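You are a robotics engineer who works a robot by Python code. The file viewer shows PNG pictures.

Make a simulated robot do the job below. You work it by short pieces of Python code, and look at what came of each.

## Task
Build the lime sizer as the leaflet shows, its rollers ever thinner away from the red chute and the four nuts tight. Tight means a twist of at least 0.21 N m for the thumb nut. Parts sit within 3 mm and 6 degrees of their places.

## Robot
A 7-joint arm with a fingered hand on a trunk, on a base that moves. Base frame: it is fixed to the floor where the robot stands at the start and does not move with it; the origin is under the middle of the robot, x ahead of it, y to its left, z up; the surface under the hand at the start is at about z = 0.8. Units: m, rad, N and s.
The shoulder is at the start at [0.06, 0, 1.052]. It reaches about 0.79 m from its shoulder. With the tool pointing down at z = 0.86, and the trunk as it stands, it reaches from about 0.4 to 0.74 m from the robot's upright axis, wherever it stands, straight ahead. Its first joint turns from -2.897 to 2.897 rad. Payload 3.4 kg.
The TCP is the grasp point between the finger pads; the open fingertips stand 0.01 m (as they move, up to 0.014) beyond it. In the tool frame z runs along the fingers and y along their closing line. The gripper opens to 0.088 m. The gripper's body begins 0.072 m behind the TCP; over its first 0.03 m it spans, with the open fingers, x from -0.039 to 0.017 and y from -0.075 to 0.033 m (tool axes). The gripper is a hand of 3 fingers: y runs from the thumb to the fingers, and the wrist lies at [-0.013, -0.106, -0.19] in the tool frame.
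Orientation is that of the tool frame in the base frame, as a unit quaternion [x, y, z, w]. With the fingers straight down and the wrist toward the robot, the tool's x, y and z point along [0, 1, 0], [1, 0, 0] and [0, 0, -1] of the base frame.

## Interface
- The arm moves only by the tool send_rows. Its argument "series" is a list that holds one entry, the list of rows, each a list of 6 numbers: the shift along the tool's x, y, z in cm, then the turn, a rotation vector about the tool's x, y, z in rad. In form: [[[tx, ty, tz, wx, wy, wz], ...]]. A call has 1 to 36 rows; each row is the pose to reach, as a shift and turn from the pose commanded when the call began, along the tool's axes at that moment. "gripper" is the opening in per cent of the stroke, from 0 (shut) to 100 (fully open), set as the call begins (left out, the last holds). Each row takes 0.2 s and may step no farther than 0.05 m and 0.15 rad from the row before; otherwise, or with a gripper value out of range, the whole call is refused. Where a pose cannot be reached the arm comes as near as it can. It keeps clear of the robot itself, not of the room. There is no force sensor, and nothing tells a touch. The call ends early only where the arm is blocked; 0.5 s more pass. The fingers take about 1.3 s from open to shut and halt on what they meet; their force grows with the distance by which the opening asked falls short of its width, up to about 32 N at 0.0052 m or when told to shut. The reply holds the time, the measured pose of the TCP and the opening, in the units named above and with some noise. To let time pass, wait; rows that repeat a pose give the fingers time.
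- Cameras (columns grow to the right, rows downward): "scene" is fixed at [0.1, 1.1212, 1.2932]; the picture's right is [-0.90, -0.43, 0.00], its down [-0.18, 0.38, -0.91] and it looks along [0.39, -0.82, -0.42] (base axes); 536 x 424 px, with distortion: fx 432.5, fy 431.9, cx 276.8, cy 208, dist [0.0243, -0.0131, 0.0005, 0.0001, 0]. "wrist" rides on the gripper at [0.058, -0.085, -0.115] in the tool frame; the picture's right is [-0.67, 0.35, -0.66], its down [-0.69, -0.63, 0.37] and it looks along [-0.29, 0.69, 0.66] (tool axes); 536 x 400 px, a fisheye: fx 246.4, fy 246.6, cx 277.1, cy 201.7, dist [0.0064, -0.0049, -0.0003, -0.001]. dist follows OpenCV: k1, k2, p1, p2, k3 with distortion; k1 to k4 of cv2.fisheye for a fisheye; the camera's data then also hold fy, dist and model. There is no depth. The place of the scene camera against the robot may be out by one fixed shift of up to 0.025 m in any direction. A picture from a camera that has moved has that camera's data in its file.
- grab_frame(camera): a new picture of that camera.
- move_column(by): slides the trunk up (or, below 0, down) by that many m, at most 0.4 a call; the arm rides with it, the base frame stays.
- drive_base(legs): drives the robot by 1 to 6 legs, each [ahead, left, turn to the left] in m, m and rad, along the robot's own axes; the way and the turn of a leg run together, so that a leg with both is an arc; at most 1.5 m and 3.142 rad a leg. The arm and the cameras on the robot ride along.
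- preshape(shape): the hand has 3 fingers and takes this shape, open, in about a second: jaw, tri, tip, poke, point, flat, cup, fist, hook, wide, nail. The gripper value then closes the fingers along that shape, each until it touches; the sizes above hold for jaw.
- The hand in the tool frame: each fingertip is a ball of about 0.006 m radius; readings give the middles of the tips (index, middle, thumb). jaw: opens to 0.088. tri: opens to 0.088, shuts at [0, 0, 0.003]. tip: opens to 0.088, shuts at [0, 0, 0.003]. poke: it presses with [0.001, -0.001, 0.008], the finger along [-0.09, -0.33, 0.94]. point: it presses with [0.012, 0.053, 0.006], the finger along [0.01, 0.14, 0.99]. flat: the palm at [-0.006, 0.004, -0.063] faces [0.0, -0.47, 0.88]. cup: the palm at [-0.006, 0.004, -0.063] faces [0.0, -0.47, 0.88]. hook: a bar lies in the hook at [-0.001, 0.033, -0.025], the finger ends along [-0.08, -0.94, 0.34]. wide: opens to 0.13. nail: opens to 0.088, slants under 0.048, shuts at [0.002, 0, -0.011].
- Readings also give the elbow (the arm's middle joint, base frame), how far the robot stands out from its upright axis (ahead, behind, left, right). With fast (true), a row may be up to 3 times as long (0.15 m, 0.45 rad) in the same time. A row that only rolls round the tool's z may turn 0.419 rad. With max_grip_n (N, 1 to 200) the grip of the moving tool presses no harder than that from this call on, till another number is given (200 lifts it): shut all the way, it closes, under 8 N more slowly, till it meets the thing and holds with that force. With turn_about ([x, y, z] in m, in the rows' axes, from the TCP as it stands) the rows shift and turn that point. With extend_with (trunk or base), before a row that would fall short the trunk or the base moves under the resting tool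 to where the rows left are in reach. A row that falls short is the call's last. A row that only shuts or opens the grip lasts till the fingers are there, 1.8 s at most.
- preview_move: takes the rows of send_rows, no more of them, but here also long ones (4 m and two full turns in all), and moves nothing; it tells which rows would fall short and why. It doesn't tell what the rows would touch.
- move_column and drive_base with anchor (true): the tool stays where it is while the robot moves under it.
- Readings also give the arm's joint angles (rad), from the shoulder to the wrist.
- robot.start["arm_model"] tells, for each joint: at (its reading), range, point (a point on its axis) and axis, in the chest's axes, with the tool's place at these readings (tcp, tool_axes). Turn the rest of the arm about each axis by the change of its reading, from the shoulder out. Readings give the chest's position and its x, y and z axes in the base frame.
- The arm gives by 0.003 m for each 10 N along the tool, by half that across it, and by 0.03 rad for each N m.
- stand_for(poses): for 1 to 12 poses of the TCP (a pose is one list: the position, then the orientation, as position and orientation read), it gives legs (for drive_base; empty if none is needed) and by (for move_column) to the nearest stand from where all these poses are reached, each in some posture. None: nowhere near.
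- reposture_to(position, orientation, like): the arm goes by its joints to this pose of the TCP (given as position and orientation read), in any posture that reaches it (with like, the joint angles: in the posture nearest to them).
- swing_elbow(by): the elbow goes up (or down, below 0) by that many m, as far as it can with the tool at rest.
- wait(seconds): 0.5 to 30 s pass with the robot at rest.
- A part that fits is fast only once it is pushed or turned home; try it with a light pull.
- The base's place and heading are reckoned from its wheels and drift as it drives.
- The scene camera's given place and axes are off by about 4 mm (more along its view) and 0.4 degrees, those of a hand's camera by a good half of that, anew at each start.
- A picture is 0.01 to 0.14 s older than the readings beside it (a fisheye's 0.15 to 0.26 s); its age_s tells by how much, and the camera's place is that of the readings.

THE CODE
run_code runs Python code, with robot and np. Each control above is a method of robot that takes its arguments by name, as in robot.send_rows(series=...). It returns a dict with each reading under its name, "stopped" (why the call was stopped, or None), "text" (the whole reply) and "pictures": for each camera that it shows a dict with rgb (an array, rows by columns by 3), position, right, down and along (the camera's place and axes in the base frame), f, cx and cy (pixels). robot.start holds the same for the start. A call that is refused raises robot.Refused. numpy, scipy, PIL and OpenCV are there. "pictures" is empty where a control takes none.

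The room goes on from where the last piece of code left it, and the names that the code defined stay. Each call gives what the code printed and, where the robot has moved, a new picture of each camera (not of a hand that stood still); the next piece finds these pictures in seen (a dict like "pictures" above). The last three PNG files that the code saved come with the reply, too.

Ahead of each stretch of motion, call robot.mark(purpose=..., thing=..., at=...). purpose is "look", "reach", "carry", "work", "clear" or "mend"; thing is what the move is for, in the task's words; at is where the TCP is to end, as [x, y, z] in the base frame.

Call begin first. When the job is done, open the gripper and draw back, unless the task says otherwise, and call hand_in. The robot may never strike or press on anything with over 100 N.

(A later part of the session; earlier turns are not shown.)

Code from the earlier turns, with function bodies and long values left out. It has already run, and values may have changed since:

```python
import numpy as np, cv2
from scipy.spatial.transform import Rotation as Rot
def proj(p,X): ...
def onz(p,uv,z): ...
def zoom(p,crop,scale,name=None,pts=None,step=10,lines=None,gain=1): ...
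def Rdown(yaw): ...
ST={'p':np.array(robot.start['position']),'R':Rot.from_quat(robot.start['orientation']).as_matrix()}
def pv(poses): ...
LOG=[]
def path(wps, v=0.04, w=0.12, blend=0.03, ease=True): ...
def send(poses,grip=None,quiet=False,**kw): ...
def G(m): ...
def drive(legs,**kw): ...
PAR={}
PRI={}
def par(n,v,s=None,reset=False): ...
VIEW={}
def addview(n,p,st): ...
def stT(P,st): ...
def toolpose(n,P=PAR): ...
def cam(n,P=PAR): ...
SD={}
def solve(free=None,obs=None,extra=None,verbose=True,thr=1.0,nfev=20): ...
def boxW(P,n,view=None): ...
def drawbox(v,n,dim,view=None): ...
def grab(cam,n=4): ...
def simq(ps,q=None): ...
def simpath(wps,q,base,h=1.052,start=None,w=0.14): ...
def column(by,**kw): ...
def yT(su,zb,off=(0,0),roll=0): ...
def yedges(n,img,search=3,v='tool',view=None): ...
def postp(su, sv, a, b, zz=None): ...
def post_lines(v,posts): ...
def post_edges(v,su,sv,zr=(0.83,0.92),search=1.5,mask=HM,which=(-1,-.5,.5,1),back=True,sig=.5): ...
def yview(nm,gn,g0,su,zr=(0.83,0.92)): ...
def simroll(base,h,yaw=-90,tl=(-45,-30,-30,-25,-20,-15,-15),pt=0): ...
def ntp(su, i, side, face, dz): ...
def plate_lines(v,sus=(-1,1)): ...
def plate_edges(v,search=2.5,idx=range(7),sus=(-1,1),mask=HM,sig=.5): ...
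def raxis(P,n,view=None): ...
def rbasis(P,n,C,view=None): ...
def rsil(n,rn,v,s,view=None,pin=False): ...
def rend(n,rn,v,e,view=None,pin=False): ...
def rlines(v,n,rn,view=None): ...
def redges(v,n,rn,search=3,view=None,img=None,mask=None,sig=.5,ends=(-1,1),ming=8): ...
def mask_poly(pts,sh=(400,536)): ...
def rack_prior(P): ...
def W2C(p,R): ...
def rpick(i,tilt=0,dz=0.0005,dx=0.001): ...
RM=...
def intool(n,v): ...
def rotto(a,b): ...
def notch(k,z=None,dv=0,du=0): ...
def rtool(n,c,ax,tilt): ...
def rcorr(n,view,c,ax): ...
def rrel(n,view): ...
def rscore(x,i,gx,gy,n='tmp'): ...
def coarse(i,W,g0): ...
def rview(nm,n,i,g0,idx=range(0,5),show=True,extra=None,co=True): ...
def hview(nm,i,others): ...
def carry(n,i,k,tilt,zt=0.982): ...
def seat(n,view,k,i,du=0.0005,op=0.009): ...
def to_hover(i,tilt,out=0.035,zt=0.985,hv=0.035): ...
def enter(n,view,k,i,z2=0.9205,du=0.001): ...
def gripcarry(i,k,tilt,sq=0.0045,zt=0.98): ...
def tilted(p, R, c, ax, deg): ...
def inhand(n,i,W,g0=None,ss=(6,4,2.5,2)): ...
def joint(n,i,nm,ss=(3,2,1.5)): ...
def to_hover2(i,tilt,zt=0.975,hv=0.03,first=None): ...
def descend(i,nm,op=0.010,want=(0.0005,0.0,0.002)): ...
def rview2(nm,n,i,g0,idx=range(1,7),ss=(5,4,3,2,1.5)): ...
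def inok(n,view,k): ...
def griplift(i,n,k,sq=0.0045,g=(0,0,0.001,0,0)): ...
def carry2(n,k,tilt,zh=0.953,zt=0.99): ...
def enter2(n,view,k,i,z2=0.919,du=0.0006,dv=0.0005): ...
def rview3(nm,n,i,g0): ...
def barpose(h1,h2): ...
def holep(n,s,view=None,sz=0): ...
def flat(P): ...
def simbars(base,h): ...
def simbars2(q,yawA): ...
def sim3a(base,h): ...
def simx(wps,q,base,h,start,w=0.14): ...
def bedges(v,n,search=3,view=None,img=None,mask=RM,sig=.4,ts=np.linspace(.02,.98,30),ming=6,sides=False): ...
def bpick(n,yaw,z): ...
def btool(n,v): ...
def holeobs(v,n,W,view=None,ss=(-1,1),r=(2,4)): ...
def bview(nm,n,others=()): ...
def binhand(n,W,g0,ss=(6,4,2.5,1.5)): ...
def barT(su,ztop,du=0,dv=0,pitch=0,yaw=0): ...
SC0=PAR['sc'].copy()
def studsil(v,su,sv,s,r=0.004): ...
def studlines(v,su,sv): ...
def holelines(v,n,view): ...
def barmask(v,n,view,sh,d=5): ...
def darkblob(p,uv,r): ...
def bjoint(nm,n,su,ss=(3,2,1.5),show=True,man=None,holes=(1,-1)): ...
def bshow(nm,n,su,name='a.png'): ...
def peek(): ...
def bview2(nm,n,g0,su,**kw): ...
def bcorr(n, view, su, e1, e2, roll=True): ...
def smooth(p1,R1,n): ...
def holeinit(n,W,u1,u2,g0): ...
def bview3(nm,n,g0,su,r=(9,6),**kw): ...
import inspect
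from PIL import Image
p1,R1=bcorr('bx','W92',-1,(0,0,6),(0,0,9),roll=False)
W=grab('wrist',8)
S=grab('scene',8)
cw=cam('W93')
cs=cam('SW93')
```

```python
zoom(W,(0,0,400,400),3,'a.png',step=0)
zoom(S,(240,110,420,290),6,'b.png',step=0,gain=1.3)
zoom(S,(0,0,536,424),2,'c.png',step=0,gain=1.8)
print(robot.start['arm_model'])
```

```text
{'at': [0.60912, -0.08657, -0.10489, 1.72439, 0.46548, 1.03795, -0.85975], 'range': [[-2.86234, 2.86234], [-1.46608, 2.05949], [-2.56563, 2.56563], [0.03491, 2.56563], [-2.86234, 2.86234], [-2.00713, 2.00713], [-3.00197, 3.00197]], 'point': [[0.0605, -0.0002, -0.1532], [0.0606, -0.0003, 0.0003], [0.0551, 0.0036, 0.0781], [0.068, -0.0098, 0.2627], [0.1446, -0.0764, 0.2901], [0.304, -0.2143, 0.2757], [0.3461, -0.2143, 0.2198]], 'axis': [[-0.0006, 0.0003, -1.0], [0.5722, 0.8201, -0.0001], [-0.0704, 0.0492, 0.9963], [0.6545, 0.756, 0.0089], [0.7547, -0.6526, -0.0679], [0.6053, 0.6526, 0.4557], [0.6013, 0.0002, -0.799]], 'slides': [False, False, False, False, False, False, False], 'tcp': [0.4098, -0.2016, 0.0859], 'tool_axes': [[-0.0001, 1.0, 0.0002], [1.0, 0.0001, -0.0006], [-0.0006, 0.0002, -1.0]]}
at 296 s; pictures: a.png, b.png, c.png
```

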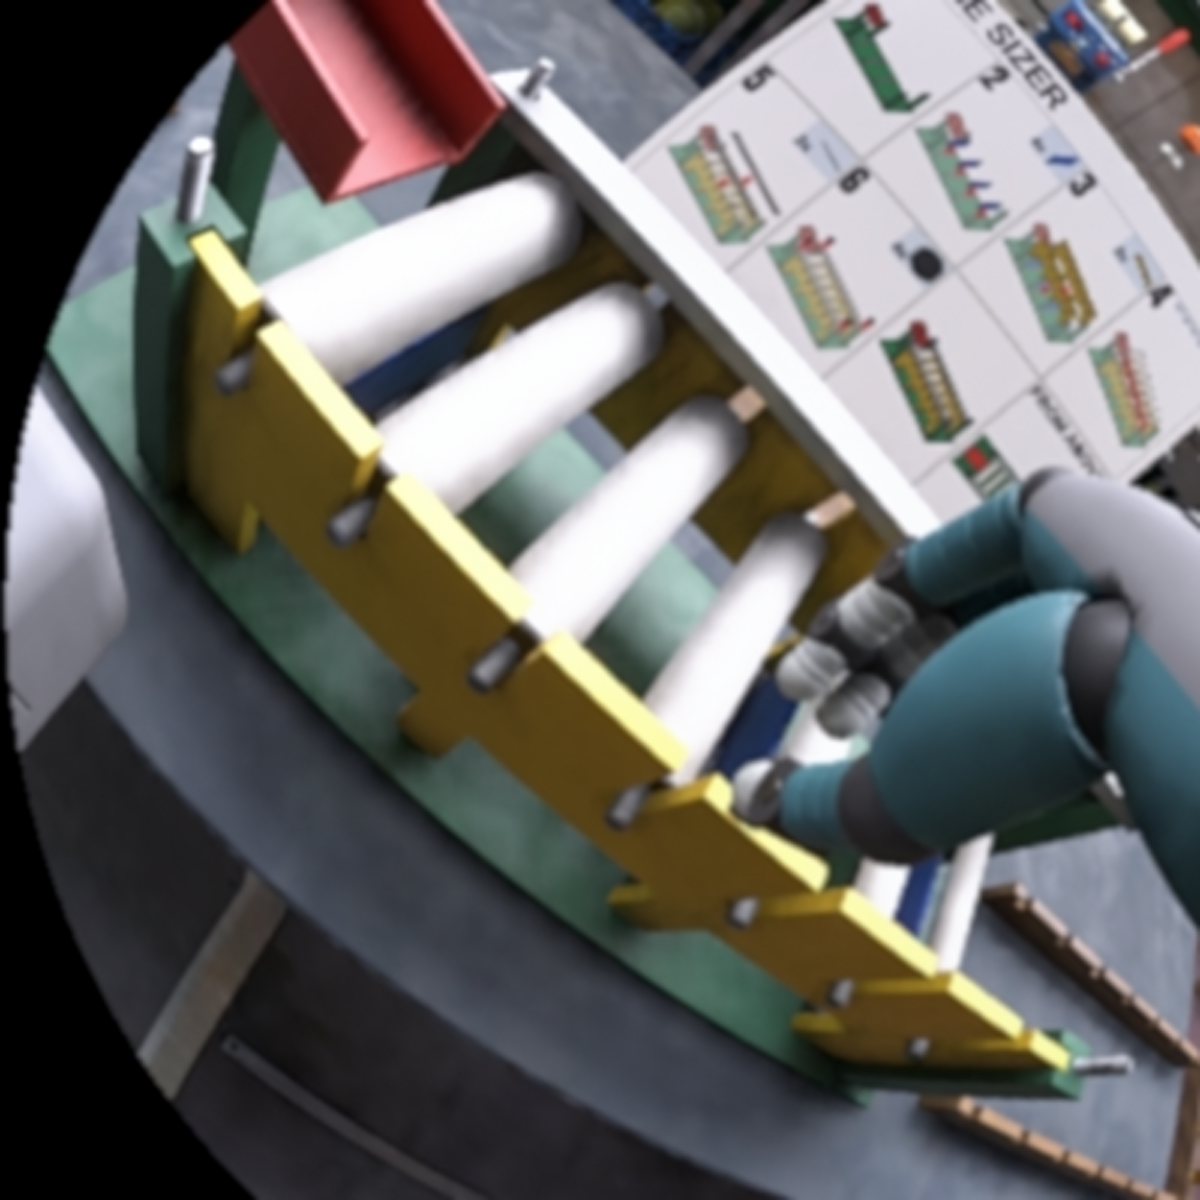

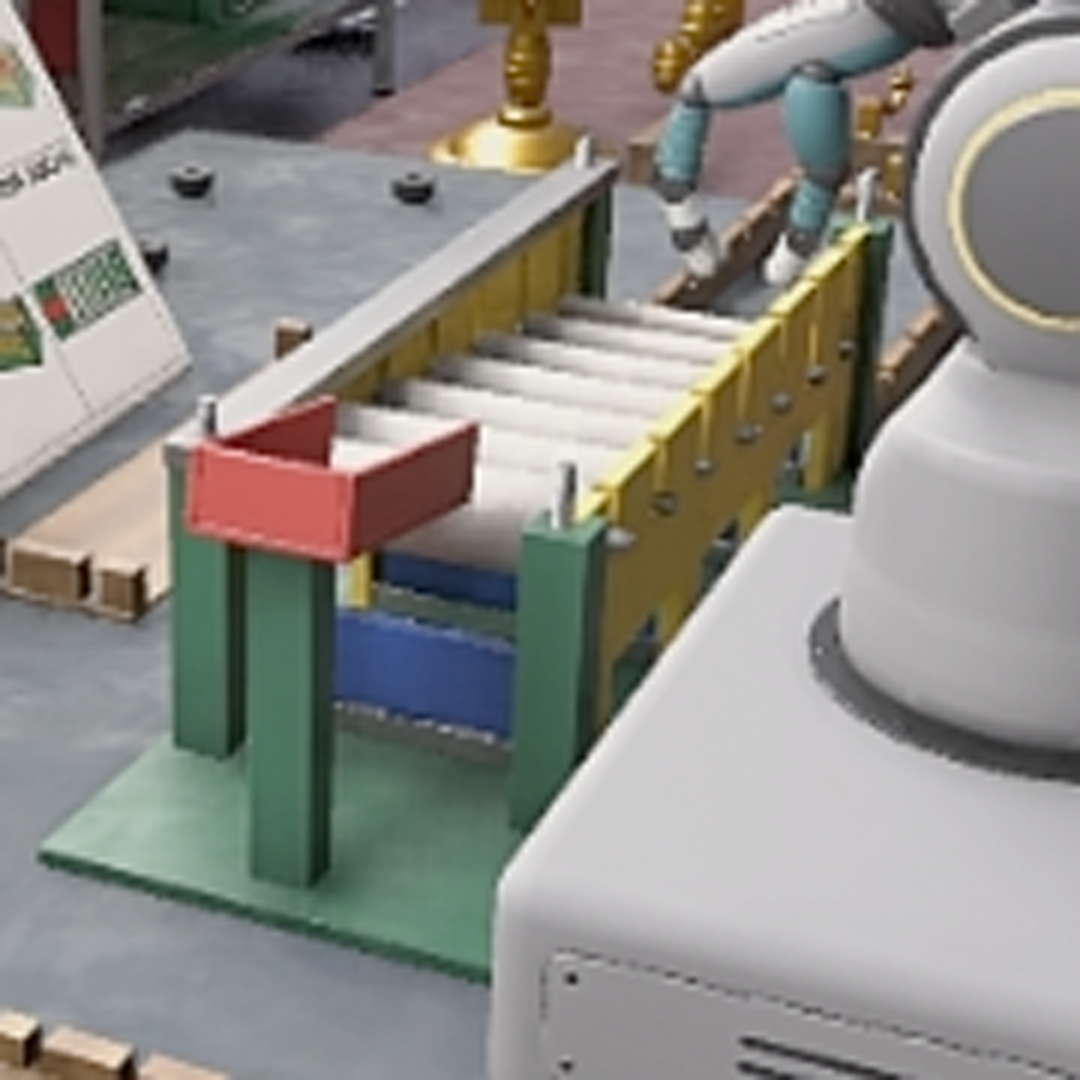

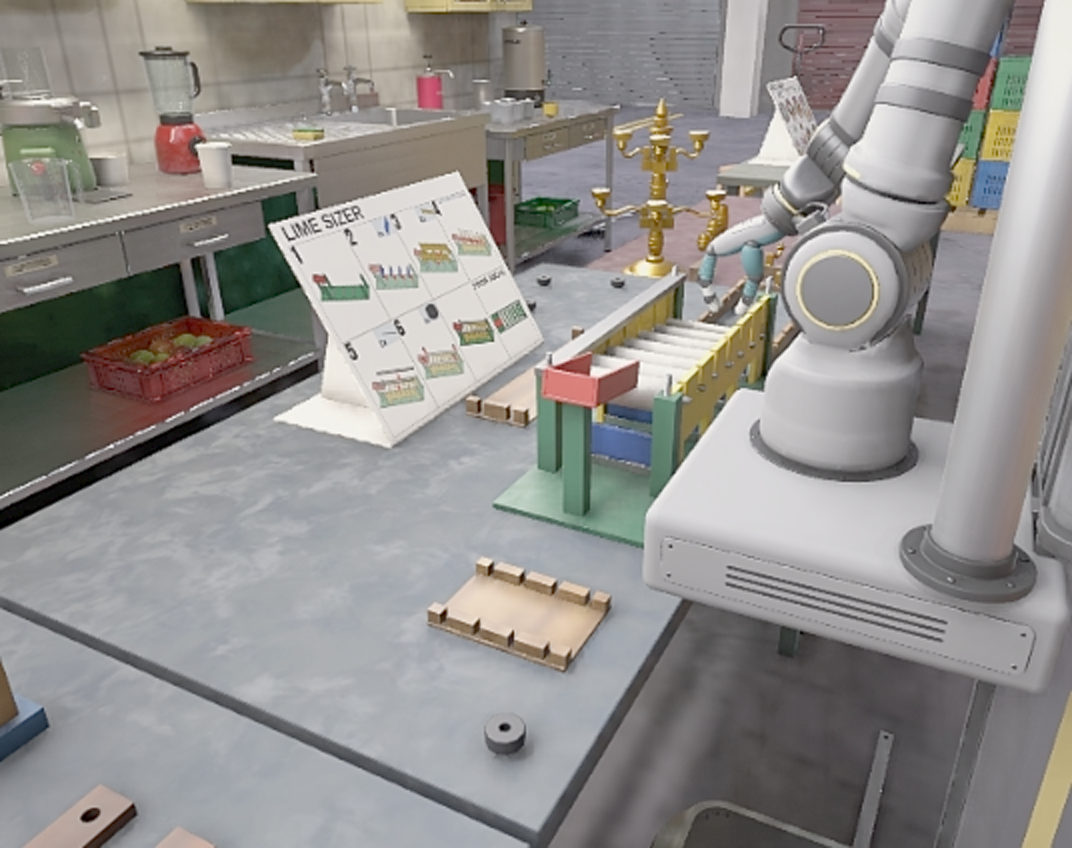

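```python
for k in sorted([k for k in PAR if k[0]=='b' and k[1:].isdigit()],key=lambda s:int(s[1:])): print(k,np.round(PAR[k][:3]*1000,1),np.round(np.degrees(PAR[k][3:]),1))
for L in LOG[-32:]: print(L['time_s'],L['position'],L['finger_gap'],L['fingertips'])
print(sorted(set((tuple(np.round(L['robot x, y, heading'],1)) for L in LOG))))
best=[]
for n in VIEW:
    if VIEW[n]['p']['model']!='fisheye':continue
    try:c=cam(n)
    except Exception as e: continue
    gx,gy=np.meshgrid(np.linspace(-0.9,-0.25,14),np.linspace(-0.5,0.8,20));X=np.c_[gx.ravel(),gy.ravel(),0*gx.ravel()]
    d=X-c['position'];ang=np.degrees(np.arccos(d@c['along']/np.linalg.norm(d,axis=1)));U=proj(c,X)
    ok=(ang<62)&(U[:,0]>0)&(U[:,0]<536)&(U[:,1]>0)&(U[:,1]<400)
    best.append((ok.mean(),n))
print(sorted(best)[::-1][:12])
```

```text
b1 [ 0.5 -1.3 -1. ] [ 2.8 -0.1 -3.3]
b2 [-0.2  0.1  0.7] [ 1.6 -0.2  0.4]
b3 [-0.6  0.1  0.6] [ 1.5 -0.3 -0.9]
b4 [-0.4  0.3  0.7] [ 1.4 -0.4 -1. ]
b5 [-1.7 -0.2  0.2] [ 2.  -0.2 -1. ]
b6 [-2.5 -0.6  0.3] [ 1.5 -0.4 -0.9]
b7 [-2.  -0.7  0.9] [ 1.8 -0.3  2.7]
b8 [-2.  -0.7  0.9] [ 1.8 -0.3  0.7]
b9 [-2.  -2.5  1. ] [0.1 1.3 7.4]
b10 [ 0.9 -1.4  1.4] [1.  0.1 8.2]
b11 [-6.6  2.   1.6] [8.1 0.7 9.7]
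b12 [-1.2 -0.1  1.7] [ 2.5  1.6 -4.4]
b13 [ 0.5 -1.7  0.9] [1.  1.3 4.2]
232.7 [0.4001, -0.262, 0.8217] 0.0256 [[0.0043, 0.0195, 0.0041], [-0.0082, 0.0191, 0.0025], [0.0004, -0.0199, 0.0024]]
234.1 [0.4002, -0.2618, 0.8217] 0.0084 [[0.0053, 0.0045, 0.0003], [-0.0088, 0.0039, 0.0011], [0.0007, -0.0015, -0.0008]]
235.6 [0.4006, -0.2558, 0.8703] 0.008 [[0.0051, 0.0092, 0.0026], [-0.0089, 0.0091, 0.0036], [0.0006, -0.0092, 0.0016]]
238.0 [0.4083, -0.0347, 0.9413] 0.0079 [[0.0051, 0.0092, 0.0026], [-0.0089, 0.0091, 0.0036], [0.0006, -0.0092, 0.0016]]
239.7 [0.4054, -0.034, 0.9113] 0.0089 [[0.0051, 0.0092, 0.0026], [-0.0097, 0.0097, 0.0031], [-0.0002, -0.0097, 0.0024]]
241.6 [0.4076, -0.0345, 0.869] 0.0092 [[0.0048, 0.0102, 0.0028], [-0.0097, 0.0097, 0.0031], [-0.0002, -0.0097, 0.0024]]
242.3 [0.4076, -0.0346, 0.8692] 0.0244 [[0.0052, 0.0176, 0.0031], [-0.0085, 0.0168, 0.0034], [-0.0001, -0.0172, 0.0019]]
243.9 [0.4172, -0.0429, 0.9691] 0.0243 [[0.0052, 0.0176, 0.0031], [-0.0085, 0.0168, 0.0034], [-0.0001, -0.0172, 0.0019]]
245.3 [0.4177, -0.0438, 1.0335] 0.0243 [[0.0052, 0.0176, 0.0031], [-0.0085, 0.0168, 0.0034], [-0.0001, -0.0172, 0.0019]]
248.6 [0.5283, 0.4579, 1.033] 0.0243 [[0.0052, 0.0176, 0.0031], [-0.0085, 0.0168, 0.0034], [-0.0001, -0.0172, 0.0019]]
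250.7 [0.5249, 0.4663, 0.8366] 0.0357 [[0.0043, 0.0239, 0.0028], [-0.0085, 0.0235, 0.0029], [-0.0001, -0.0241, 0.0019]]
252.5 [0.5242, 0.4648, 0.81] 0.036 [[0.0054, 0.0234, 0.0028], [-0.01, 0.0237, 0.0027], [-0.0001, -0.0241, 0.0019]]
253.3 [0.5233, 0.4658, 0.8112] 0.0202 [[0.0051, 0.0166, 0.0045], [-0.0091, 0.0172, 0.0021], [-0.0001, -0.0194, 0.003]]
254.9 [0.5224, 0.465, 0.835] 0.0139 [[0.0053, 0.0136, 0.0033], [-0.0098, 0.0151, 0.0034], [-0.0008, -0.0162, 0.002]]
261.4 [0.4772, 0.115, 0.9741] 0.0133 [[0.0053, 0.0136, 0.0033], [-0.0087, 0.0133, 0.0026], [0.0006, -0.0159, 0.002]]
262.0 [0.4772, 0.115, 0.9742] 0.0133 [[0.0053, 0.0136, 0.0033], [-0.0087, 0.0133, 0.0026], [0.0006, -0.0159, 0.002]]
262.6 [0.4772, 0.115, 0.9742] 0.0133 [[0.0053, 0.0136, 0.0033], [-0.0087, 0.0133, 0.0026], [0.0006, -0.0159, 0.002]]
264.6 [0.4764, 0.1154, 0.9634] 0.0133 [[0.0053, 0.0136, 0.0033], [-0.0087, 0.0133, 0.0026], [0.0006, -0.0159, 0.002]]
266.1 [0.4767, 0.1164, 0.9598] 0.0138 [[0.0054, 0.0123, 0.0027], [-0.0102, 0.0138, 0.0034], [-0.0008, -0.0151, 0.003]]
267.3 [0.4758, 0.1154, 0.9525] 0.0139 [[0.0054, 0.0123, 0.0027], [-0.0098, 0.0139, 0.0022], [-0.0008, -0.0151, 0.003]]
268.7 [0.4757, 0.1175, 0.9373] 0.014 [[0.0054, 0.0123, 0.0027], [-0.0098, 0.0139, 0.0022], [0.0001, -0.0159, 0.0021]]
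269.5 [0.475, 0.1165, 0.9358] 0.0243 [[0.0051, 0.0181, 0.0039], [-0.0097, 0.0173, 0.0028], [0.0008, -0.0208, 0.0034]]
274.6 [0.6973, 0.5306, 0.8396] 0.0362 [[0.0044, 0.0236, 0.0038], [-0.0094, 0.0242, 0.0039], [-0.0006, -0.0249, 0.0036]]
276.1 [0.693, 0.5326, 0.8098] 0.0364 [[0.0051, 0.0239, 0.0029], [-0.0094, 0.0242, 0.0039], [-0.0006, -0.0249, 0.0036]]
276.8 [0.6941, 0.5325, 0.8104] 0.0368 [[0.0051, 0.0239, 0.0029], [-0.0094, 0.0242, 0.0039], [-0.0006, -0.0249, 0.0036]]
277.6 [0.6939, 0.5328, 0.8109] 0.0236 [[0.0064, 0.0195, 0.0034], [-0.0087, 0.0163, 0.0042], [0.0001, -0.0206, 0.0036]]
279.1 [0.6937, 0.5327, 0.8342] 0.0114 [[0.0045, 0.0132, 0.0045], [-0.0104, 0.0132, 0.0031], [0.0005, -0.0157, 0.0035]]
287.4 [0.3359, 0.1235, 0.973] 0.0108 [[0.0047, 0.0117, 0.0035], [-0.0092, 0.0111, 0.0025], [0.002, -0.0187, 0.0029]]
289.9 [0.3389, 0.1277, 0.968] 0.0109 [[0.0045, 0.013, 0.0037], [-0.0097, 0.0122, 0.0023], [0.0036, -0.0169, 0.0026]]
291.7 [0.3375, 0.1224, 0.9669] 0.0112 [[0.006, 0.013, 0.0039], [-0.009, 0.0138, 0.0038], [-0.0021, -0.018, 0.002]]
294.2 [0.3363, 0.1253, 0.965] 0.0114 [[0.0053, 0.0129, 0.0033], [-0.0106, 0.0128, 0.0031], [0.002, -0.0171, 0.0028]]
296.1 [0.3355, 0.1223, 0.9679] 0.0158 [[0.0042, 0.0154, 0.0044], [-0.0095, 0.0143, 0.0043], [-0.0008, -0.0155, 0.0023]]
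[(np.float64(0.0), np.float64(-0.1), np.float64(0.0)), (np.float64(0.0), np.float64(-0.0), np.float64(0.0)), (np.float64(0.0), np.float64(0.2), np.float64(-0.0)), (np.float64(0.1), np.float64(0.4), np.float64(-0.0))]
[(np.float64(1.0), 'W63'), (np.float64(1.0), 'W62'), (np.float64(1.0), 'W59'), (np.float64(1.0), 'W58'), (np.float64(1.0), 'W51'), (np.float64(1.0), 'W50'), (np.float64(1.0), 'W49'), (np.float64(1.0), 'W48'), (np.float64(0.9214285714285714), 'W68'), (np.float64(0.8892857142857142), 'W78'), (np.float64(0.8892857142857142), 'W69'), (np.float64(0.7928571428571428), 'W67')]
at 296 s; pictures: none, as the robot has not moved
```

```python
ims=[]
for n in ['W63','W59','W51','W49','W68','W78']:
    c=cam(n);L=[]
    for x in (-0.9,-0.6,-0.3):L.append(proj(c,np.c_[np.full(20,x),np.linspace(-0.6,0.9,20),np.zeros(20)]))
    for y in (-0.6,-0.3,0,0.3,0.6,0.9):L.append(proj(c,np.c_[np.linspace(-0.9,-0.3,10),np.full(10,y),np.zeros(10)]))
    im=zoom(VIEW[n]['p'],(0,0,536,400),1.5,None,step=0,lines=L,gain=1.7);cv2.putText(im,n,(5,20),0,.7,(255,255,0),2);ims.append(im)
Image.fromarray(np.vstack([np.hstack(ims[:2]),np.hstack(ims[2:4])])).save('a.png')
Image.fromarray(np.hstack(ims[4:])).save('b.png')
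```

```text
at 296 s; pictures: a.png, b.png
```

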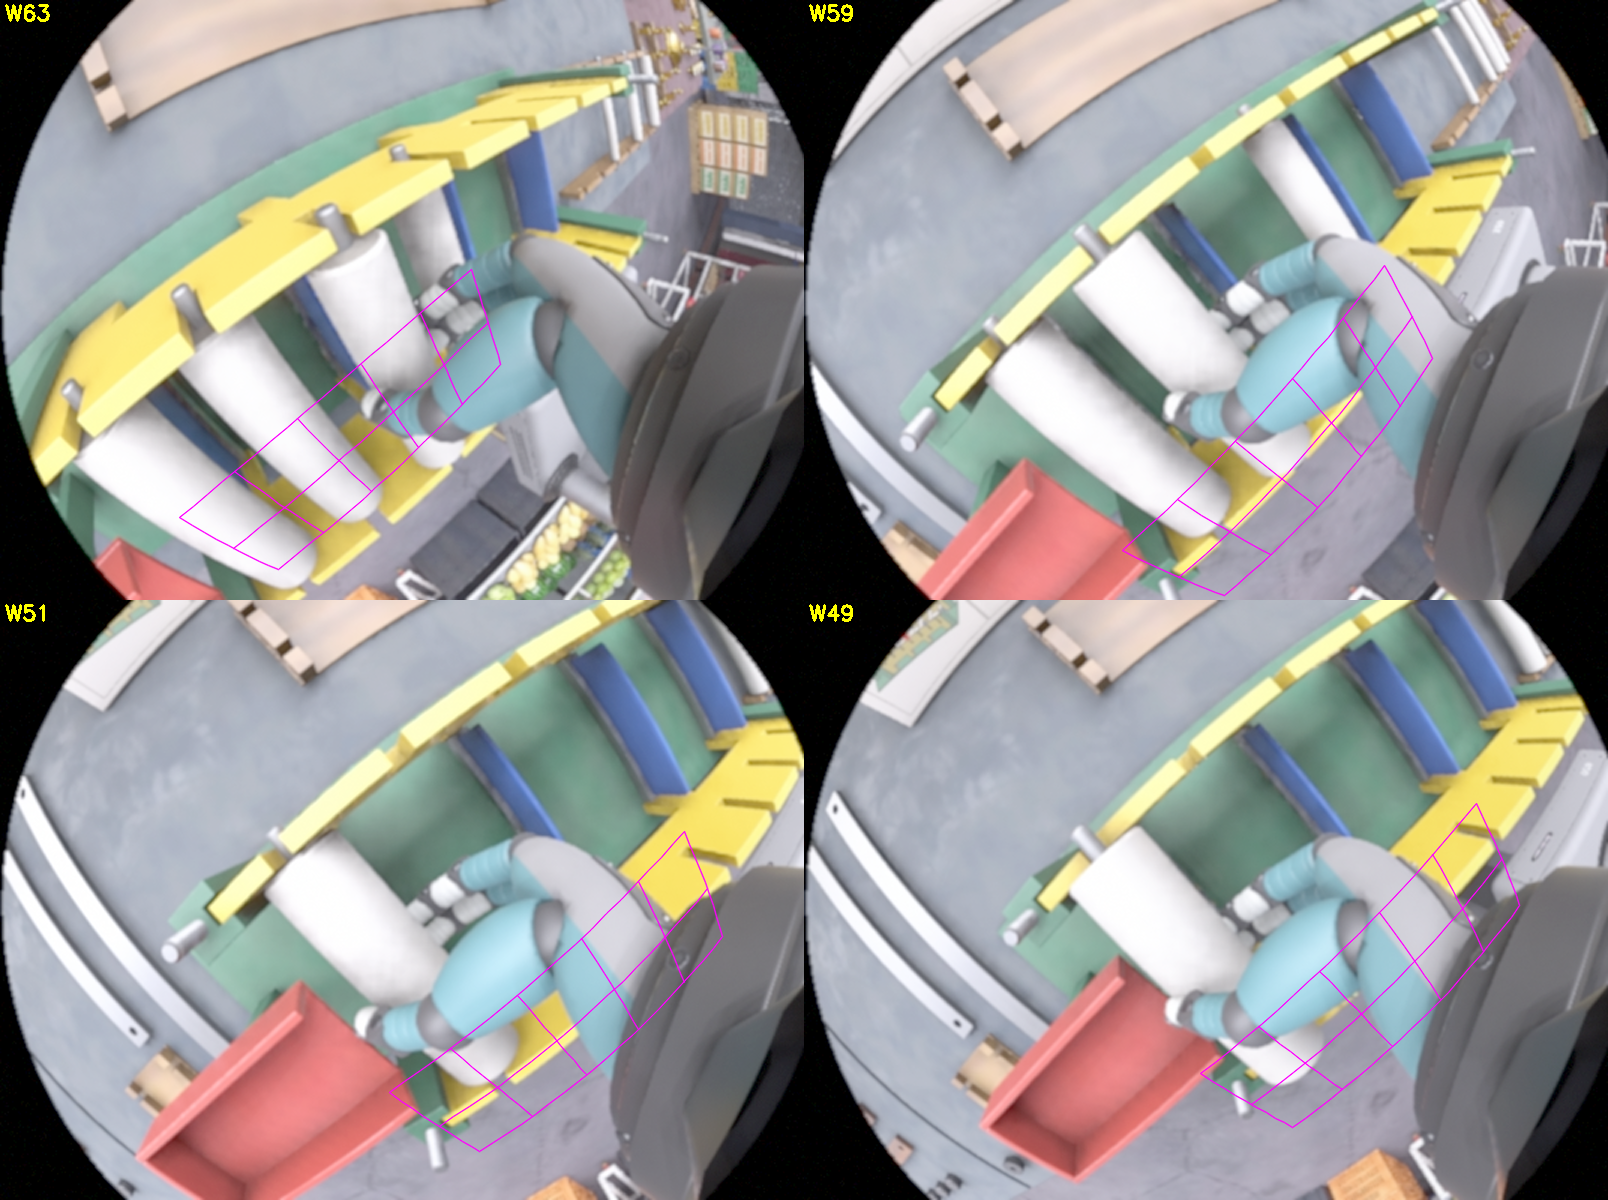

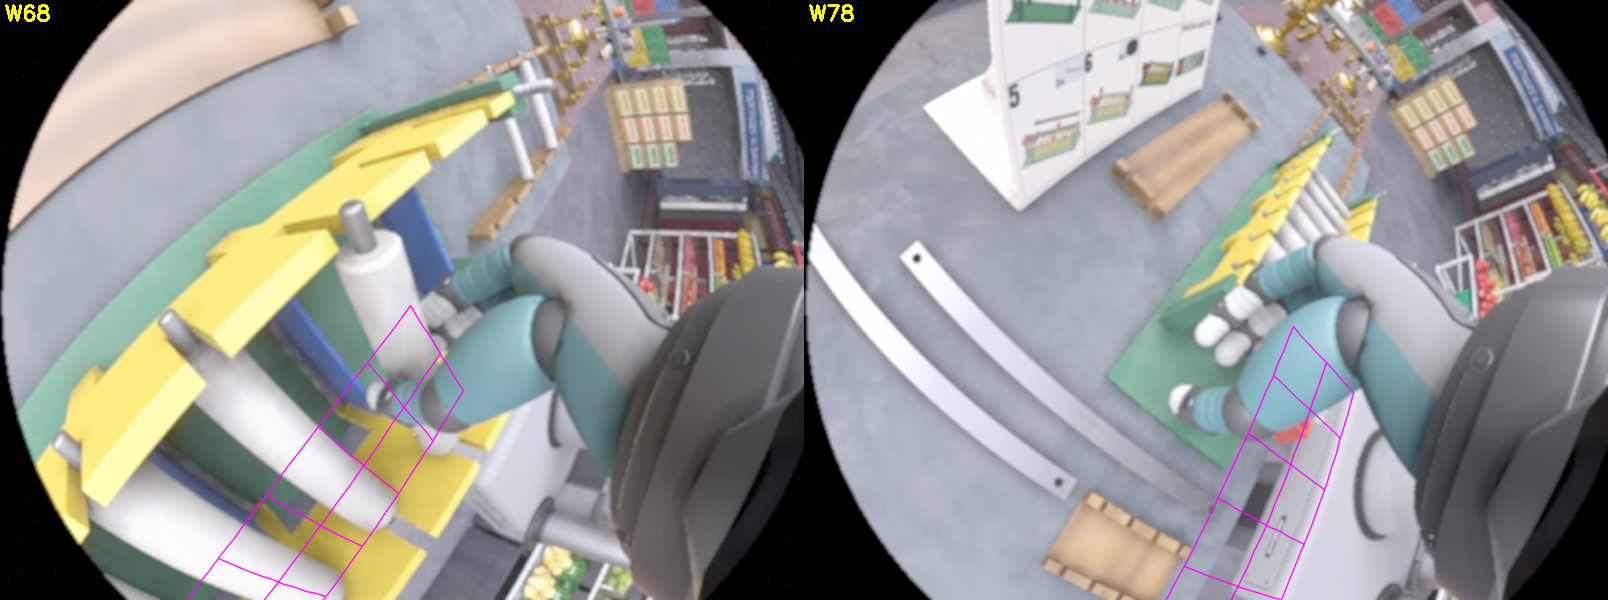

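```python
R_,o=stT(PAR,3);print('base world',R_@np.array([0.114,0.3705,0])+o,PAR['st3'])
c=cam('W59');print('bench',onz(c,np.array([424,372.]),0),onz(c,np.array([445,345.]),0))
hp1=onz(cw,np.array([77.8,348.3]),0.008);hm1=onz(cs,np.array([442.5,368.2]),0.008)
BC=(hp1+hm1)/2;bya=np.degrees(np.arctan2(-(hp1-hm1)[0],(hp1-hm1)[1]));print(BC,bya,np.linalg.norm(hp1-hm1))
Rg=Rdown(bya);pc,Rc=W2C(BC,Rg);print(pc)
for (bx,by) in [(-0.26,0.24),(-0.26,0.2),(-0.28,0.15),(-0.3,0.1)]:
  for h in (0.53,0.56):
    st=(ST['p']+[bx-0.114,by-0.3705,h-1.087],ST['R'])
    print(bx,by,h,end='');q=simpath([(pc+[0,0,0.06],Rc),(pc,Rc)],ST['q'].copy(),(bx,by,-0.015),h,st)
print(robot.stand_for(poses=[list(pc)+list(Rot.from_matrix(Rc).as_quat())])['text'])
```

```text
base world [ 0.1144  0.3708 -0.0007] [ 0.0023  0.0028  0.0082 -0.0007]
bench [-2.7705  0.0587  0.    ] [-2.7977 -0.365   0.    ]
[ 0.0707 -0.0873  0.008 ] -2.743175708442653 0.4055615110999491
[ 0.0665 -0.0873  0.0087]
-0.26 0.24 0.53  q [ 0.71  1.69 -0.46  1.29  2.12  0.89 -2.53] err 0.0001 elb [-0.02  0.06  0.47] minz 0.47 margin [2.15 0.37 1.16 0.13 0.74 0.94 0.41] step 0.42
-0.26 0.24 0.56  q [ 0.75  1.8  -0.45  1.14  2.11  0.85 -2.51] err 0.0001 elb [-0.03  0.06  0.47] minz 0.47 margin [2.11 0.26 1.19 0.13 0.75 0.94 0.38] step 0.45
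-0.26 0.2 0.53  q [ 0.63  1.64 -0.42  1.46  2.24  0.91 -2.66] err 0.0001 elb [-0.    0.03  0.48] minz 0.48 margin [2.23 0.42 1.21 0.12 0.62 0.96 0.33] step 0.47
-0.26 0.2 0.56  q [ 0.67  1.75 -0.41  1.32  2.25  0.88 -2.66] err 0.0001 elb [-0.01  0.03  0.48] minz 0.48 margin [2.2  0.31 1.21 0.12 0.62 0.95 0.31] step 0.47
-0.28 0.15 0.53  q [ 0.5   1.61 -0.38  1.59  2.4   0.91 -2.74] err 0.0001 elb [0.   0.01 0.49] minz 0.49 margin [2.37 0.45 1.22 0.11 0.46 0.98 0.26] step 0.46
-0.28 0.15 0.56  q [ 0.53  1.71 -0.35  1.46  2.41  0.87 -2.75] err 0.0001 elb [-0.01  0.01  0.49] minz 0.49 margin [2.33 0.35 1.24 0.11 0.45 0.97 0.25] step 0.47
-0.3 0.1 0.53  q [ 0.33  1.59 -0.34  1.68  2.57  0.91 -2.78] err 0.0001 elb [0.   0.   0.49] minz 0.49 margin [2.53 0.47 1.25 0.08 0.29 1.   0.23] step 0.51
-0.3 0.1 0.56  q [ 0.37  1.69 -0.31  1.55  2.58  0.87 -2.8 ] err 0.0001 elb [-0.01 -0.    0.5 ] minz 0.5 margin [2.49 0.37 1.25 0.08 0.28 0.99 0.2 ] step 0.48
legs: [[-0.45, -0.45, 0.0]]
by: -0.5
at 296 s; pictures: scene, wrist
```

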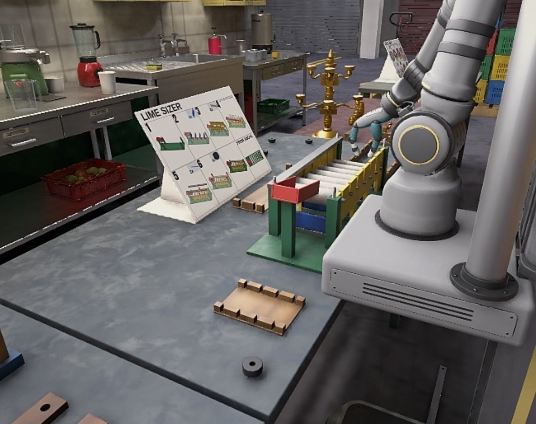

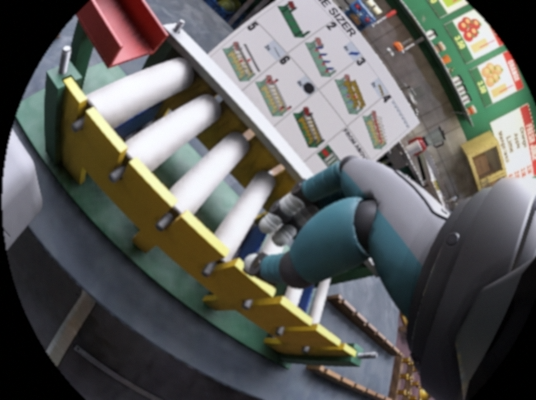

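```python
robot.mark(purpose='mend',thing='bar',at=[0.067,-0.087,0.01])
drive([[-0.35,0,0],[-0.025,-0.155,0]])
print(ST['r']['stands out'])
column(-0.4)
print(ST['r']['text'])
```

```text
t 299.4 stopped None pos [-0.0392, -0.0338, 0.9679] cmd [-0.0392 -0.0338  0.9679] dp mm [0. 0. 0.] drot deg [0. 0. 0.] gap 0.0158 
 q [0.138, -0.234, -1.162, 2.443, 0.7, 0.686, -1.827] base [-0.2583, 0.2182, -0.022] chest [-0.2626, 0.2157, 1.0867]
[0.272, 0.264, 0.279, 0.302]
t 305.0 stopped None pos [-0.039, -0.0309, 0.5682] cmd [-0.0392 -0.0338  0.5679] dp mm [0.2 2.9 0.3] drot deg [-0.16  0.01  0.08] gap 0.0158 
 q [0.134, -0.234, -1.166, 2.44, 0.7, 0.688, -1.826] base [-0.2582, 0.2186, -0.02] chest [-0.2593, 0.2197, 0.6869]
time_s: 305.0
position: [-0.039, -0.0309, 0.5682]
orientation: [0.724, 0.69, 0.0, 0.021]
finger_gap: 0.0158
shape: jaw
fingertips: [[0.0042, 0.0154, 0.0044], [-0.0095, 0.0143, 0.0043], [-0.0008, -0.0155, 0.0023]]
joint angles: [0.134, -0.234, -1.166, 2.44, 0.7, 0.688, -1.826]
elbow: [-0.2509, 0.1923, 0.945]
trunk travel left (down, up): [-0.161, 0.429]
robot x, y, heading: [-0.2582, 0.2186, -0.02]
stands out: [0.273, 0.264, 0.279, 0.298]
chest position: [-0.2593, 0.2197, 0.6869]
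chest axes: [[0.9998, -0.0218, 0.0009], [0.0218, 0.9998, -0.0002], [-0.0009, 0.0002, 1.0]]
at 305 s; pictures: scene, wrist
```

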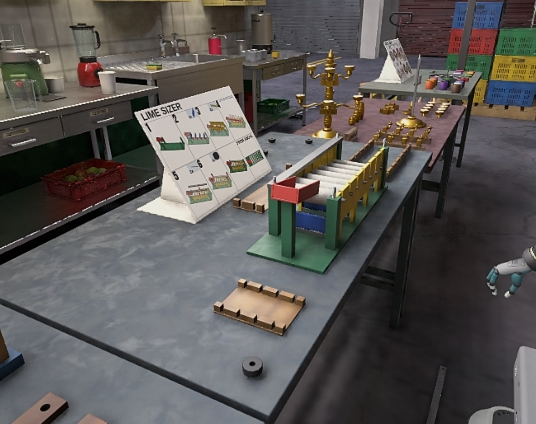

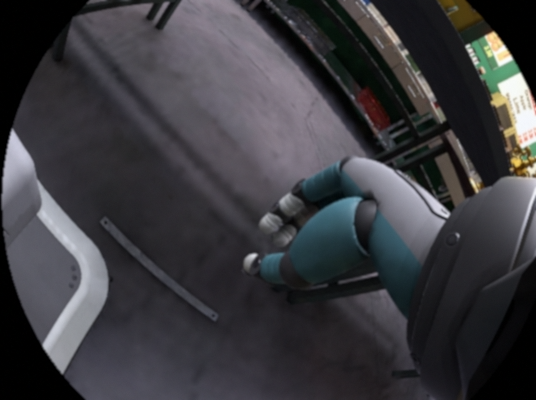

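```python
W=grab('wrist',8);par('st4',PAR['st3'],[.01,.01,.02,.002],reset=True);ST['st']=4;addview('W94',W,4);c=cam('W94')
u1=darkblob(W,(104.5,221),2);u2=darkblob(W,(214,316.5),2);print(u1,u2)
a=zoom(W,(90,205,130,245),12,None,pts=[u1],gain=1.6);b=zoom(W,(190,295,230,335),12,None,pts=[u2],gain=1.6);Image.fromarray(np.hstack([a,b])).save('a.png')
h1=onz(c,u1,0.008);h2=onz(c,u2,0.008);print(h1,h2,np.linalg.norm(h1-h2))
BC=(h1+h2)/2;bya=np.degrees(np.arctan2(-(h1-h2)[0],(h1-h2)[1]));print(BC,bya)
Rg=Rdown(bya)@Rot.from_rotvec([-np.radians(1.5),0,0]).as_matrix();print(Rg,ST['R'])
```

```text
[105.3159 222.1189] [212.7342 315.1502]
[0.0831 0.1148 0.008 ] [ 0.0646 -0.2909  0.008 ] 0.40614421667489364
[ 0.0739 -0.0881  0.008 ] -2.611431740512784
[[ 0.0456  0.9986  0.0261]
 [ 0.999  -0.0455 -0.0012]
 [ 0.      0.0262 -0.9997]] [[ 0.0499  0.9983  0.029 ]
 [ 0.9984 -0.0491 -0.0276]
 [-0.0261  0.0304 -0.9992]]
at 305 s; pictures: a.png
```

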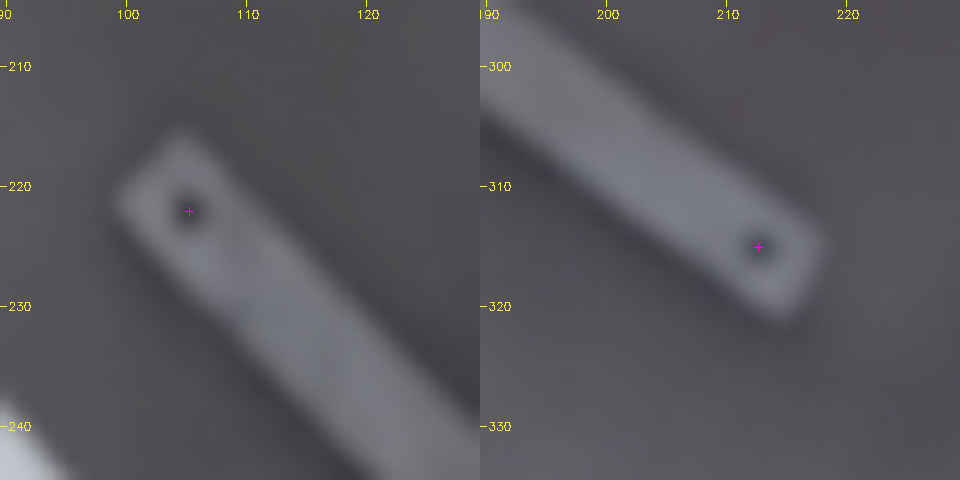

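```python
Rg=Rdown(bya)@Rot.from_rotvec([-np.radians(2),0,0]).as_matrix()
pg=BC+Rg@np.array([0.001,0,0]);pg[2]=0.036
pc,Rc=W2C(pg,Rg)
robot.mark(purpose='mend',thing='bar',at=pc.tolist())
column(-0.145)
ps=path([(np.array([pc[0]-0.02,pc[1]+0.01,0.30]),Rc,0.035),(pc+[0,0,0.06],Rc,0.04),(pc,Rc,0.025)])
o=simq(ps);t=pv(ps);print(t)
```

```text
t 307.4 stopped None pos [-0.0383, -0.0294, 0.4226] cmd [-0.0392 -0.0338  0.4229] dp mm [ 0.9  4.4 -0.3] drot deg [-0.16  0.01  0.16] gap 0.0158 
 q [0.143, -0.236, -1.159, 2.443, 0.698, 0.688, -1.826] base [-0.2582, 0.2186, -0.02] chest [-0.2599, 0.2192, 0.543]
sim: q end [ 0.64  1.62 -0.46  1.45  2.22  0.96 -2.63] max err 0.0001 elbow end [-0.005  0.047  0.499] min elbow z 0.499 max step 0.4
would fall short: row 10, 11, 12, 13, 14 (row 10: the arm would meet the robot's body; short by 0.007 m and 0.0 rad; no clear posture reaches the last pose from here; it does with the base 0.071 m ahead and 0.071 to the left; it does with the tool turned by [0.017, 0.262, 0.0] rad about the base axes; with extend_with the robot looks for a place from which the rows are in reach)
fingertips at the last pose, as now bent (base frame): [[0.084, -0.081, 0.033], [0.084, -0.095, 0.033], [0.053, -0.084, 0.033]]
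at 307 s; pictures: scene, wrist
```

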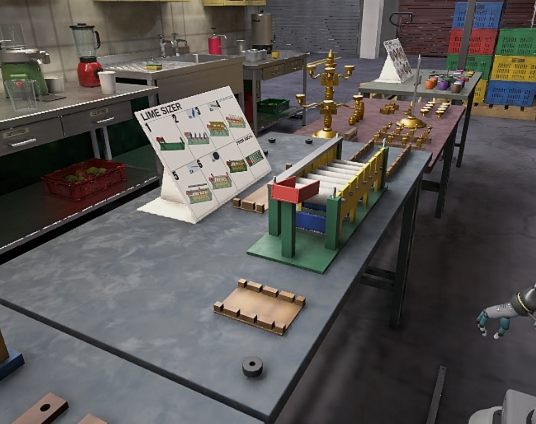

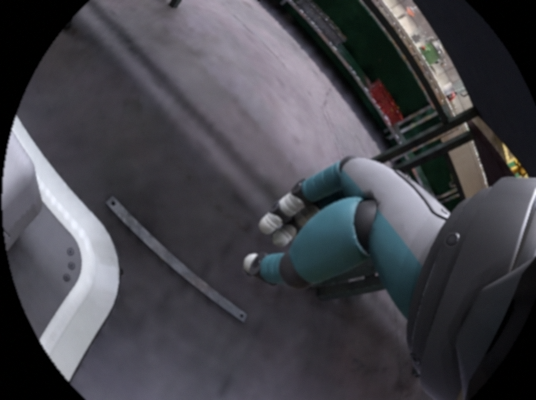

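```python
for d in [(0,0.03),(0,0.05),(0,0.07),(-0.04,0),(-0.06,0),(-0.08,0),(-0.03,0.03),(-0.1,-0.03),(0.02,0.06)]:
    pp_=pc-np.array([d[0],d[1],0])
    ps=path([(np.array([pp_[0]-0.02,pp_[1]+0.01,0.30]),Rc,0.035),(pp_+[0,0,0.06],Rc,0.04),(pp_-[0,0,0.032],Rc,0.025)])
    print(d,pv(ps)[:170].replace('\n',' | '));o=simq(ps)
```

```text
(0, 0.03) every row is in reach | fingertips at the last pose, as now bent (base frame): [[0.084, -0.111, 0.001], [0.084, -0.125, 0.001], [0.053, -0.114, 0.001]]
sim: q end [ 0.74  1.78 -0.48  1.17  2.14  0.91 -2.52] max err 0.0001 elbow end [-0.03   0.035  0.459] min elbow z 0.459 max step 0.38
(0, 0.05) every row is in reach | fingertips at the last pose, as now bent (base frame): [[0.084, -0.131, 0.001], [0.084, -0.145, 0.001], [0.053, -0.134, 0.001]]
sim: q end [ 0.78  1.82 -0.5   1.06  2.08  0.9  -2.44] max err 0.0001 elbow end [-0.041  0.03   0.451] min elbow z 0.451 max step 0.39
(0, 0.07) every row is in reach | fingertips at the last pose, as now bent (base frame): [[0.084, -0.151, 0.001], [0.084, -0.165, 0.001], [0.053, -0.155, 0.001]]
sim: q end [ 0.84  1.86 -0.52  0.92  1.99  0.88 -2.35] max err 0.0001 elbow end [-0.055  0.023  0.441] min elbow z 0.441 max step 0.39
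(-0.04, 0) every row is in reach | fingertips at the last pose, as now bent (base frame): [[0.124, -0.081, 0.001], [0.124, -0.095, 0.001], [0.093, -0.084, 0.001]]
sim: q end [ 0.6   1.76 -0.45  1.21  2.23  0.86 -2.51] max err 0.0001 elbow end [-0.006  0.059  0.463] min elbow z 0.463 max step 0.4
(-0.06, 0) every row is in reach | fingertips at the last pose, as now bent (base frame): [[0.144, -0.081, 0.001], [0.144, -0.095, 0.001], [0.113, -0.084, 0.001]]
sim: q end [ 0.58  1.78 -0.46  1.15  2.23  0.82 -2.45] max err 0.0001 elbow end [-0.003  0.065  0.459] min elbow z 0.459 max step 0.39
(-0.08, 0) every row is in reach | fingertips at the last pose, as now bent (base frame): [[0.164, -0.081, 0.001], [0.164, -0.095, 0.001], [0.133, -0.084, 0.001]]
sim: q end [ 0.55  1.8  -0.47  1.07  2.21  0.79 -2.38] max err 0.0001 elbow end [-0.001  0.071  0.454] min elbow z 0.454 max step 0.4
(-0.03, 0.03) every row is in reach | fingertips at the last pose, as now bent (base frame): [[0.114, -0.111, 0.001], [0.114, -0.125, 0.001], [0.083, -0.114, 0.001]]
sim: q end [ 0.7   1.8  -0.47  1.09  2.13  0.85 -2.44] max err 0.0001 elbow end [-0.024  0.043  0.455] min elbow z 0.455 max step 0.39
(-0.1, -0.03) every row is in reach | fingertips at the last pose, as now bent (base frame): [[0.184, -0.051, 0.001], [0.184, -0.065, 0.001], [0.153, -0.054, 0.001]]
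sim: q end [ 0.44  1.79 -0.47  1.14  2.32  0.77 -2.39] max err 0.0001 elbow end [0.016 0.093 0.458] min elbow z 0.458 max step 0.41
(0.02, 0.06) every row is in reach | fingertips at the last pose, as now bent (base frame): [[0.064, -0.141, 0.001], [0.064, -0.155, 0.001], [0.033, -0.145, 0.001]]
sim: q end [ 0.84  1.82 -0.51  1.04  2.04  0.92 -2.45] max err 0.0001 elbow end [-0.052  0.022  0.449] min elbow z 0.449 max step 0.39
at 307 s; pictures: scene, wrist
```

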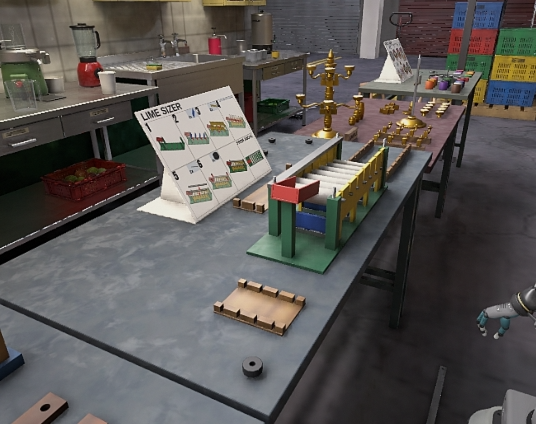

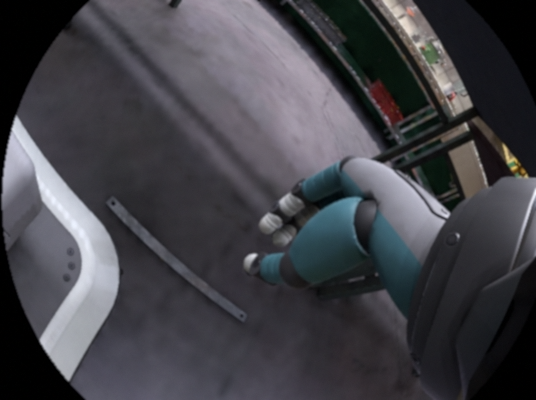

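```python
robot.mark(purpose='mend',thing='bar',at=pc.tolist())
drive([[-0.025,0.033,0]])
ps=path([(np.array([pc[0]-0.03,pc[1]+0.02,0.30]),Rc,0.03),(pc+[0,0,0.06],Rc,0.04),(pc,Rc,0.025)])+[(pc,Rc)]
t=pv(ps);print(t[:200])
if t.startswith('every'):
    send(ps,G(0.038))
    print(ST['r']['fingertips'])
    W=grab('wrist',8);addview('W95',W,4)
    tt,Rtt=toolpose('W95');c=cam('W95');L=[proj(c,np.linspace(h1,h2,20))]
    zoom(W,(0,0,536,400),2,'a.png',step=20,lines=L,gain=1.5)
```

```text
t 308.3 stopped None pos [-0.0621, 0.002, 0.4221] cmd [-0.0621  0.002   0.4221] dp mm [0. 0. 0.] drot deg [0. 0. 0.] gap 0.0158 
 q [0.136, -0.23, -1.166, 2.443, 0.705, 0.688, -1.833] base [-0.2823, 0.2531, -0.021] chest [-0.2843, 0.2516, 0.5423]
every row is in reach
fingertips at the last pose, as now bent (base frame): [[0.084, -0.083, 0.034], [0.083, -0.097, 0.034], [0.053, -0.086, 0.034]]
t 312.0 stopped None pos [0.0711, -0.0871, 0.0358] cmd [ 0.0698 -0.087   0.0367] dp mm [ 1.3 -0.1 -0.9] drot deg [0.3  0.13 0.01] gap 0.0341 
 q [0.693, 1.669, -0.463, 1.243, 2.087, 0.885, -2.466] base [-0.2823, 0.253, -0.021] chest [-0.284, 0.2514, 0.5425]
[[0.005, 0.0246, 0.0032], [-0.0085, 0.025, 0.0042], [-0.0006, -0.0259, 0.0032]]
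at 312 s; pictures: scene, wrist, a.png
```

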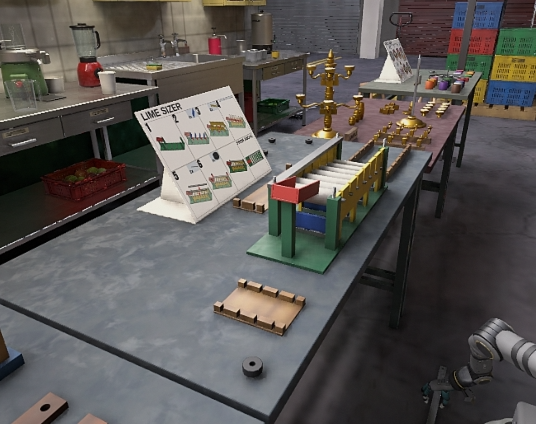

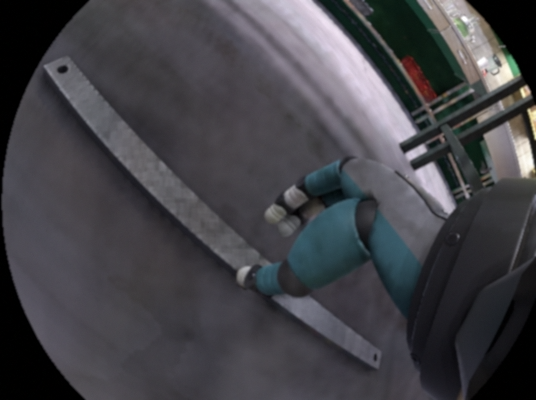

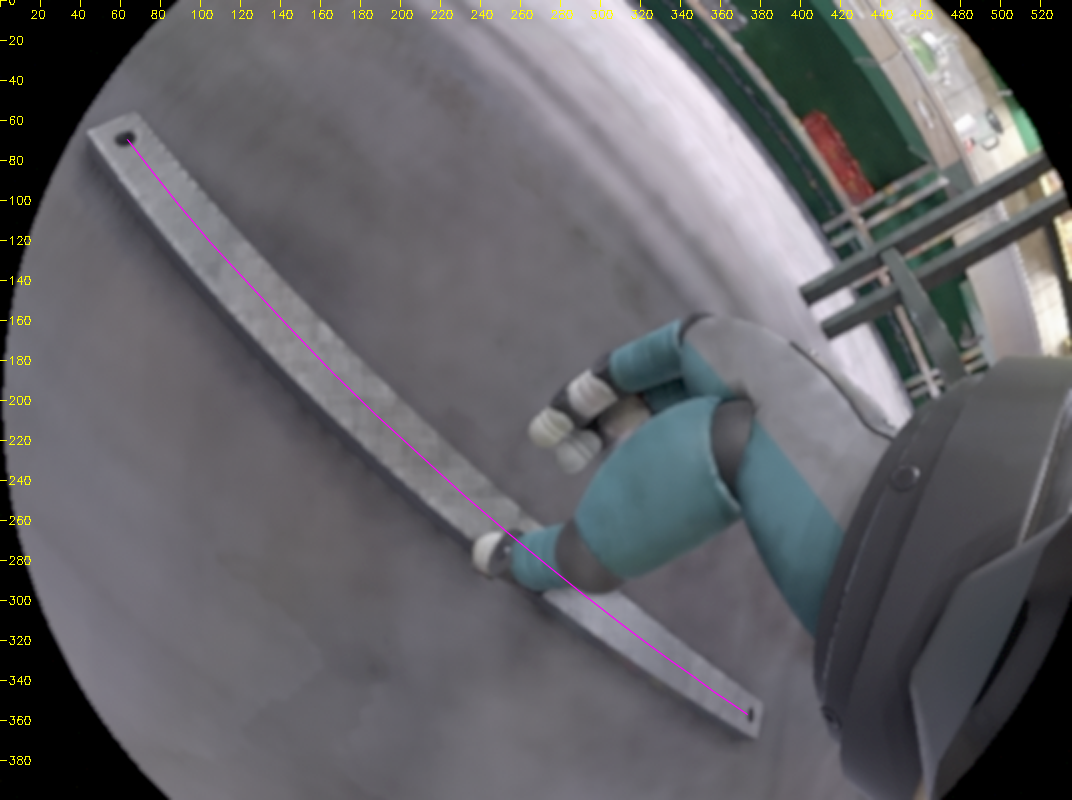

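```python
u1=darkblob(W,(62,69),3);u2=darkblob(W,(375,357),2);print(u1,u2)
c=cam('W95');a1=onz(c,u1,0.008);a2=onz(c,u2,0.008);print(a1,a2,np.linalg.norm(a1-a2),(a1+a2)/2,np.degrees(np.arctan2(-(a1-a2)[0],(a1-a2)[1])))
tt,Rtt=toolpose('W95');print('tool',tt,Rtt.T@((a1+a2)/2-tt))
g=np.r_[Rtt.T@((a1+a2)/2-tt),PAR['b4'][3:]];g[5]=0
par('b14',g,[.005,.005,.005,.05,.1,.1],reset=True)
for s in(4,3,2,1.5):
    solve(['b14'],bedges('tool','b14',s,img=W['rgb'],sides=False,ming=4)+[('tool',holep('b14',1),u1,.3,'h+'),('tool',holep('b14',-1),u2,.3,'h-')],[],verbose=s==1.5)
print(np.round(PAR['b14'][:3]*1000,1),np.round(np.degrees(PAR['b14'][3:]),2),np.round(SD['b14']*1000,1))
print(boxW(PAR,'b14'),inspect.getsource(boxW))
zoom(W,(0,0,536,400),2,'a.png',step=0,lines=drawbox('tool','b14','bd')+holelines('tool','b14',None),gain=1.5)
```

```text
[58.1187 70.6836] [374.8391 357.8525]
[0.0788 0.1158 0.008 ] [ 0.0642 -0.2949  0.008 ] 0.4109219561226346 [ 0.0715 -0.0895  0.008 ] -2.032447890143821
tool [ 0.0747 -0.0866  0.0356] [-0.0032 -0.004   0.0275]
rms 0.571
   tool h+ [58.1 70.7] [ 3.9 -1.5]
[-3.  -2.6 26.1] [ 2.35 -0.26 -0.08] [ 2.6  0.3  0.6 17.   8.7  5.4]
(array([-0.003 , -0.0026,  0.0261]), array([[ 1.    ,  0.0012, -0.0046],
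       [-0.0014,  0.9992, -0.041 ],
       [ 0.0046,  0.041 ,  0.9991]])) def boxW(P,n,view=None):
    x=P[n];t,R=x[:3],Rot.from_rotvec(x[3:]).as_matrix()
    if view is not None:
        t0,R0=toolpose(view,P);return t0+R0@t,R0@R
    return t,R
at 312 s; pictures: a.png
```

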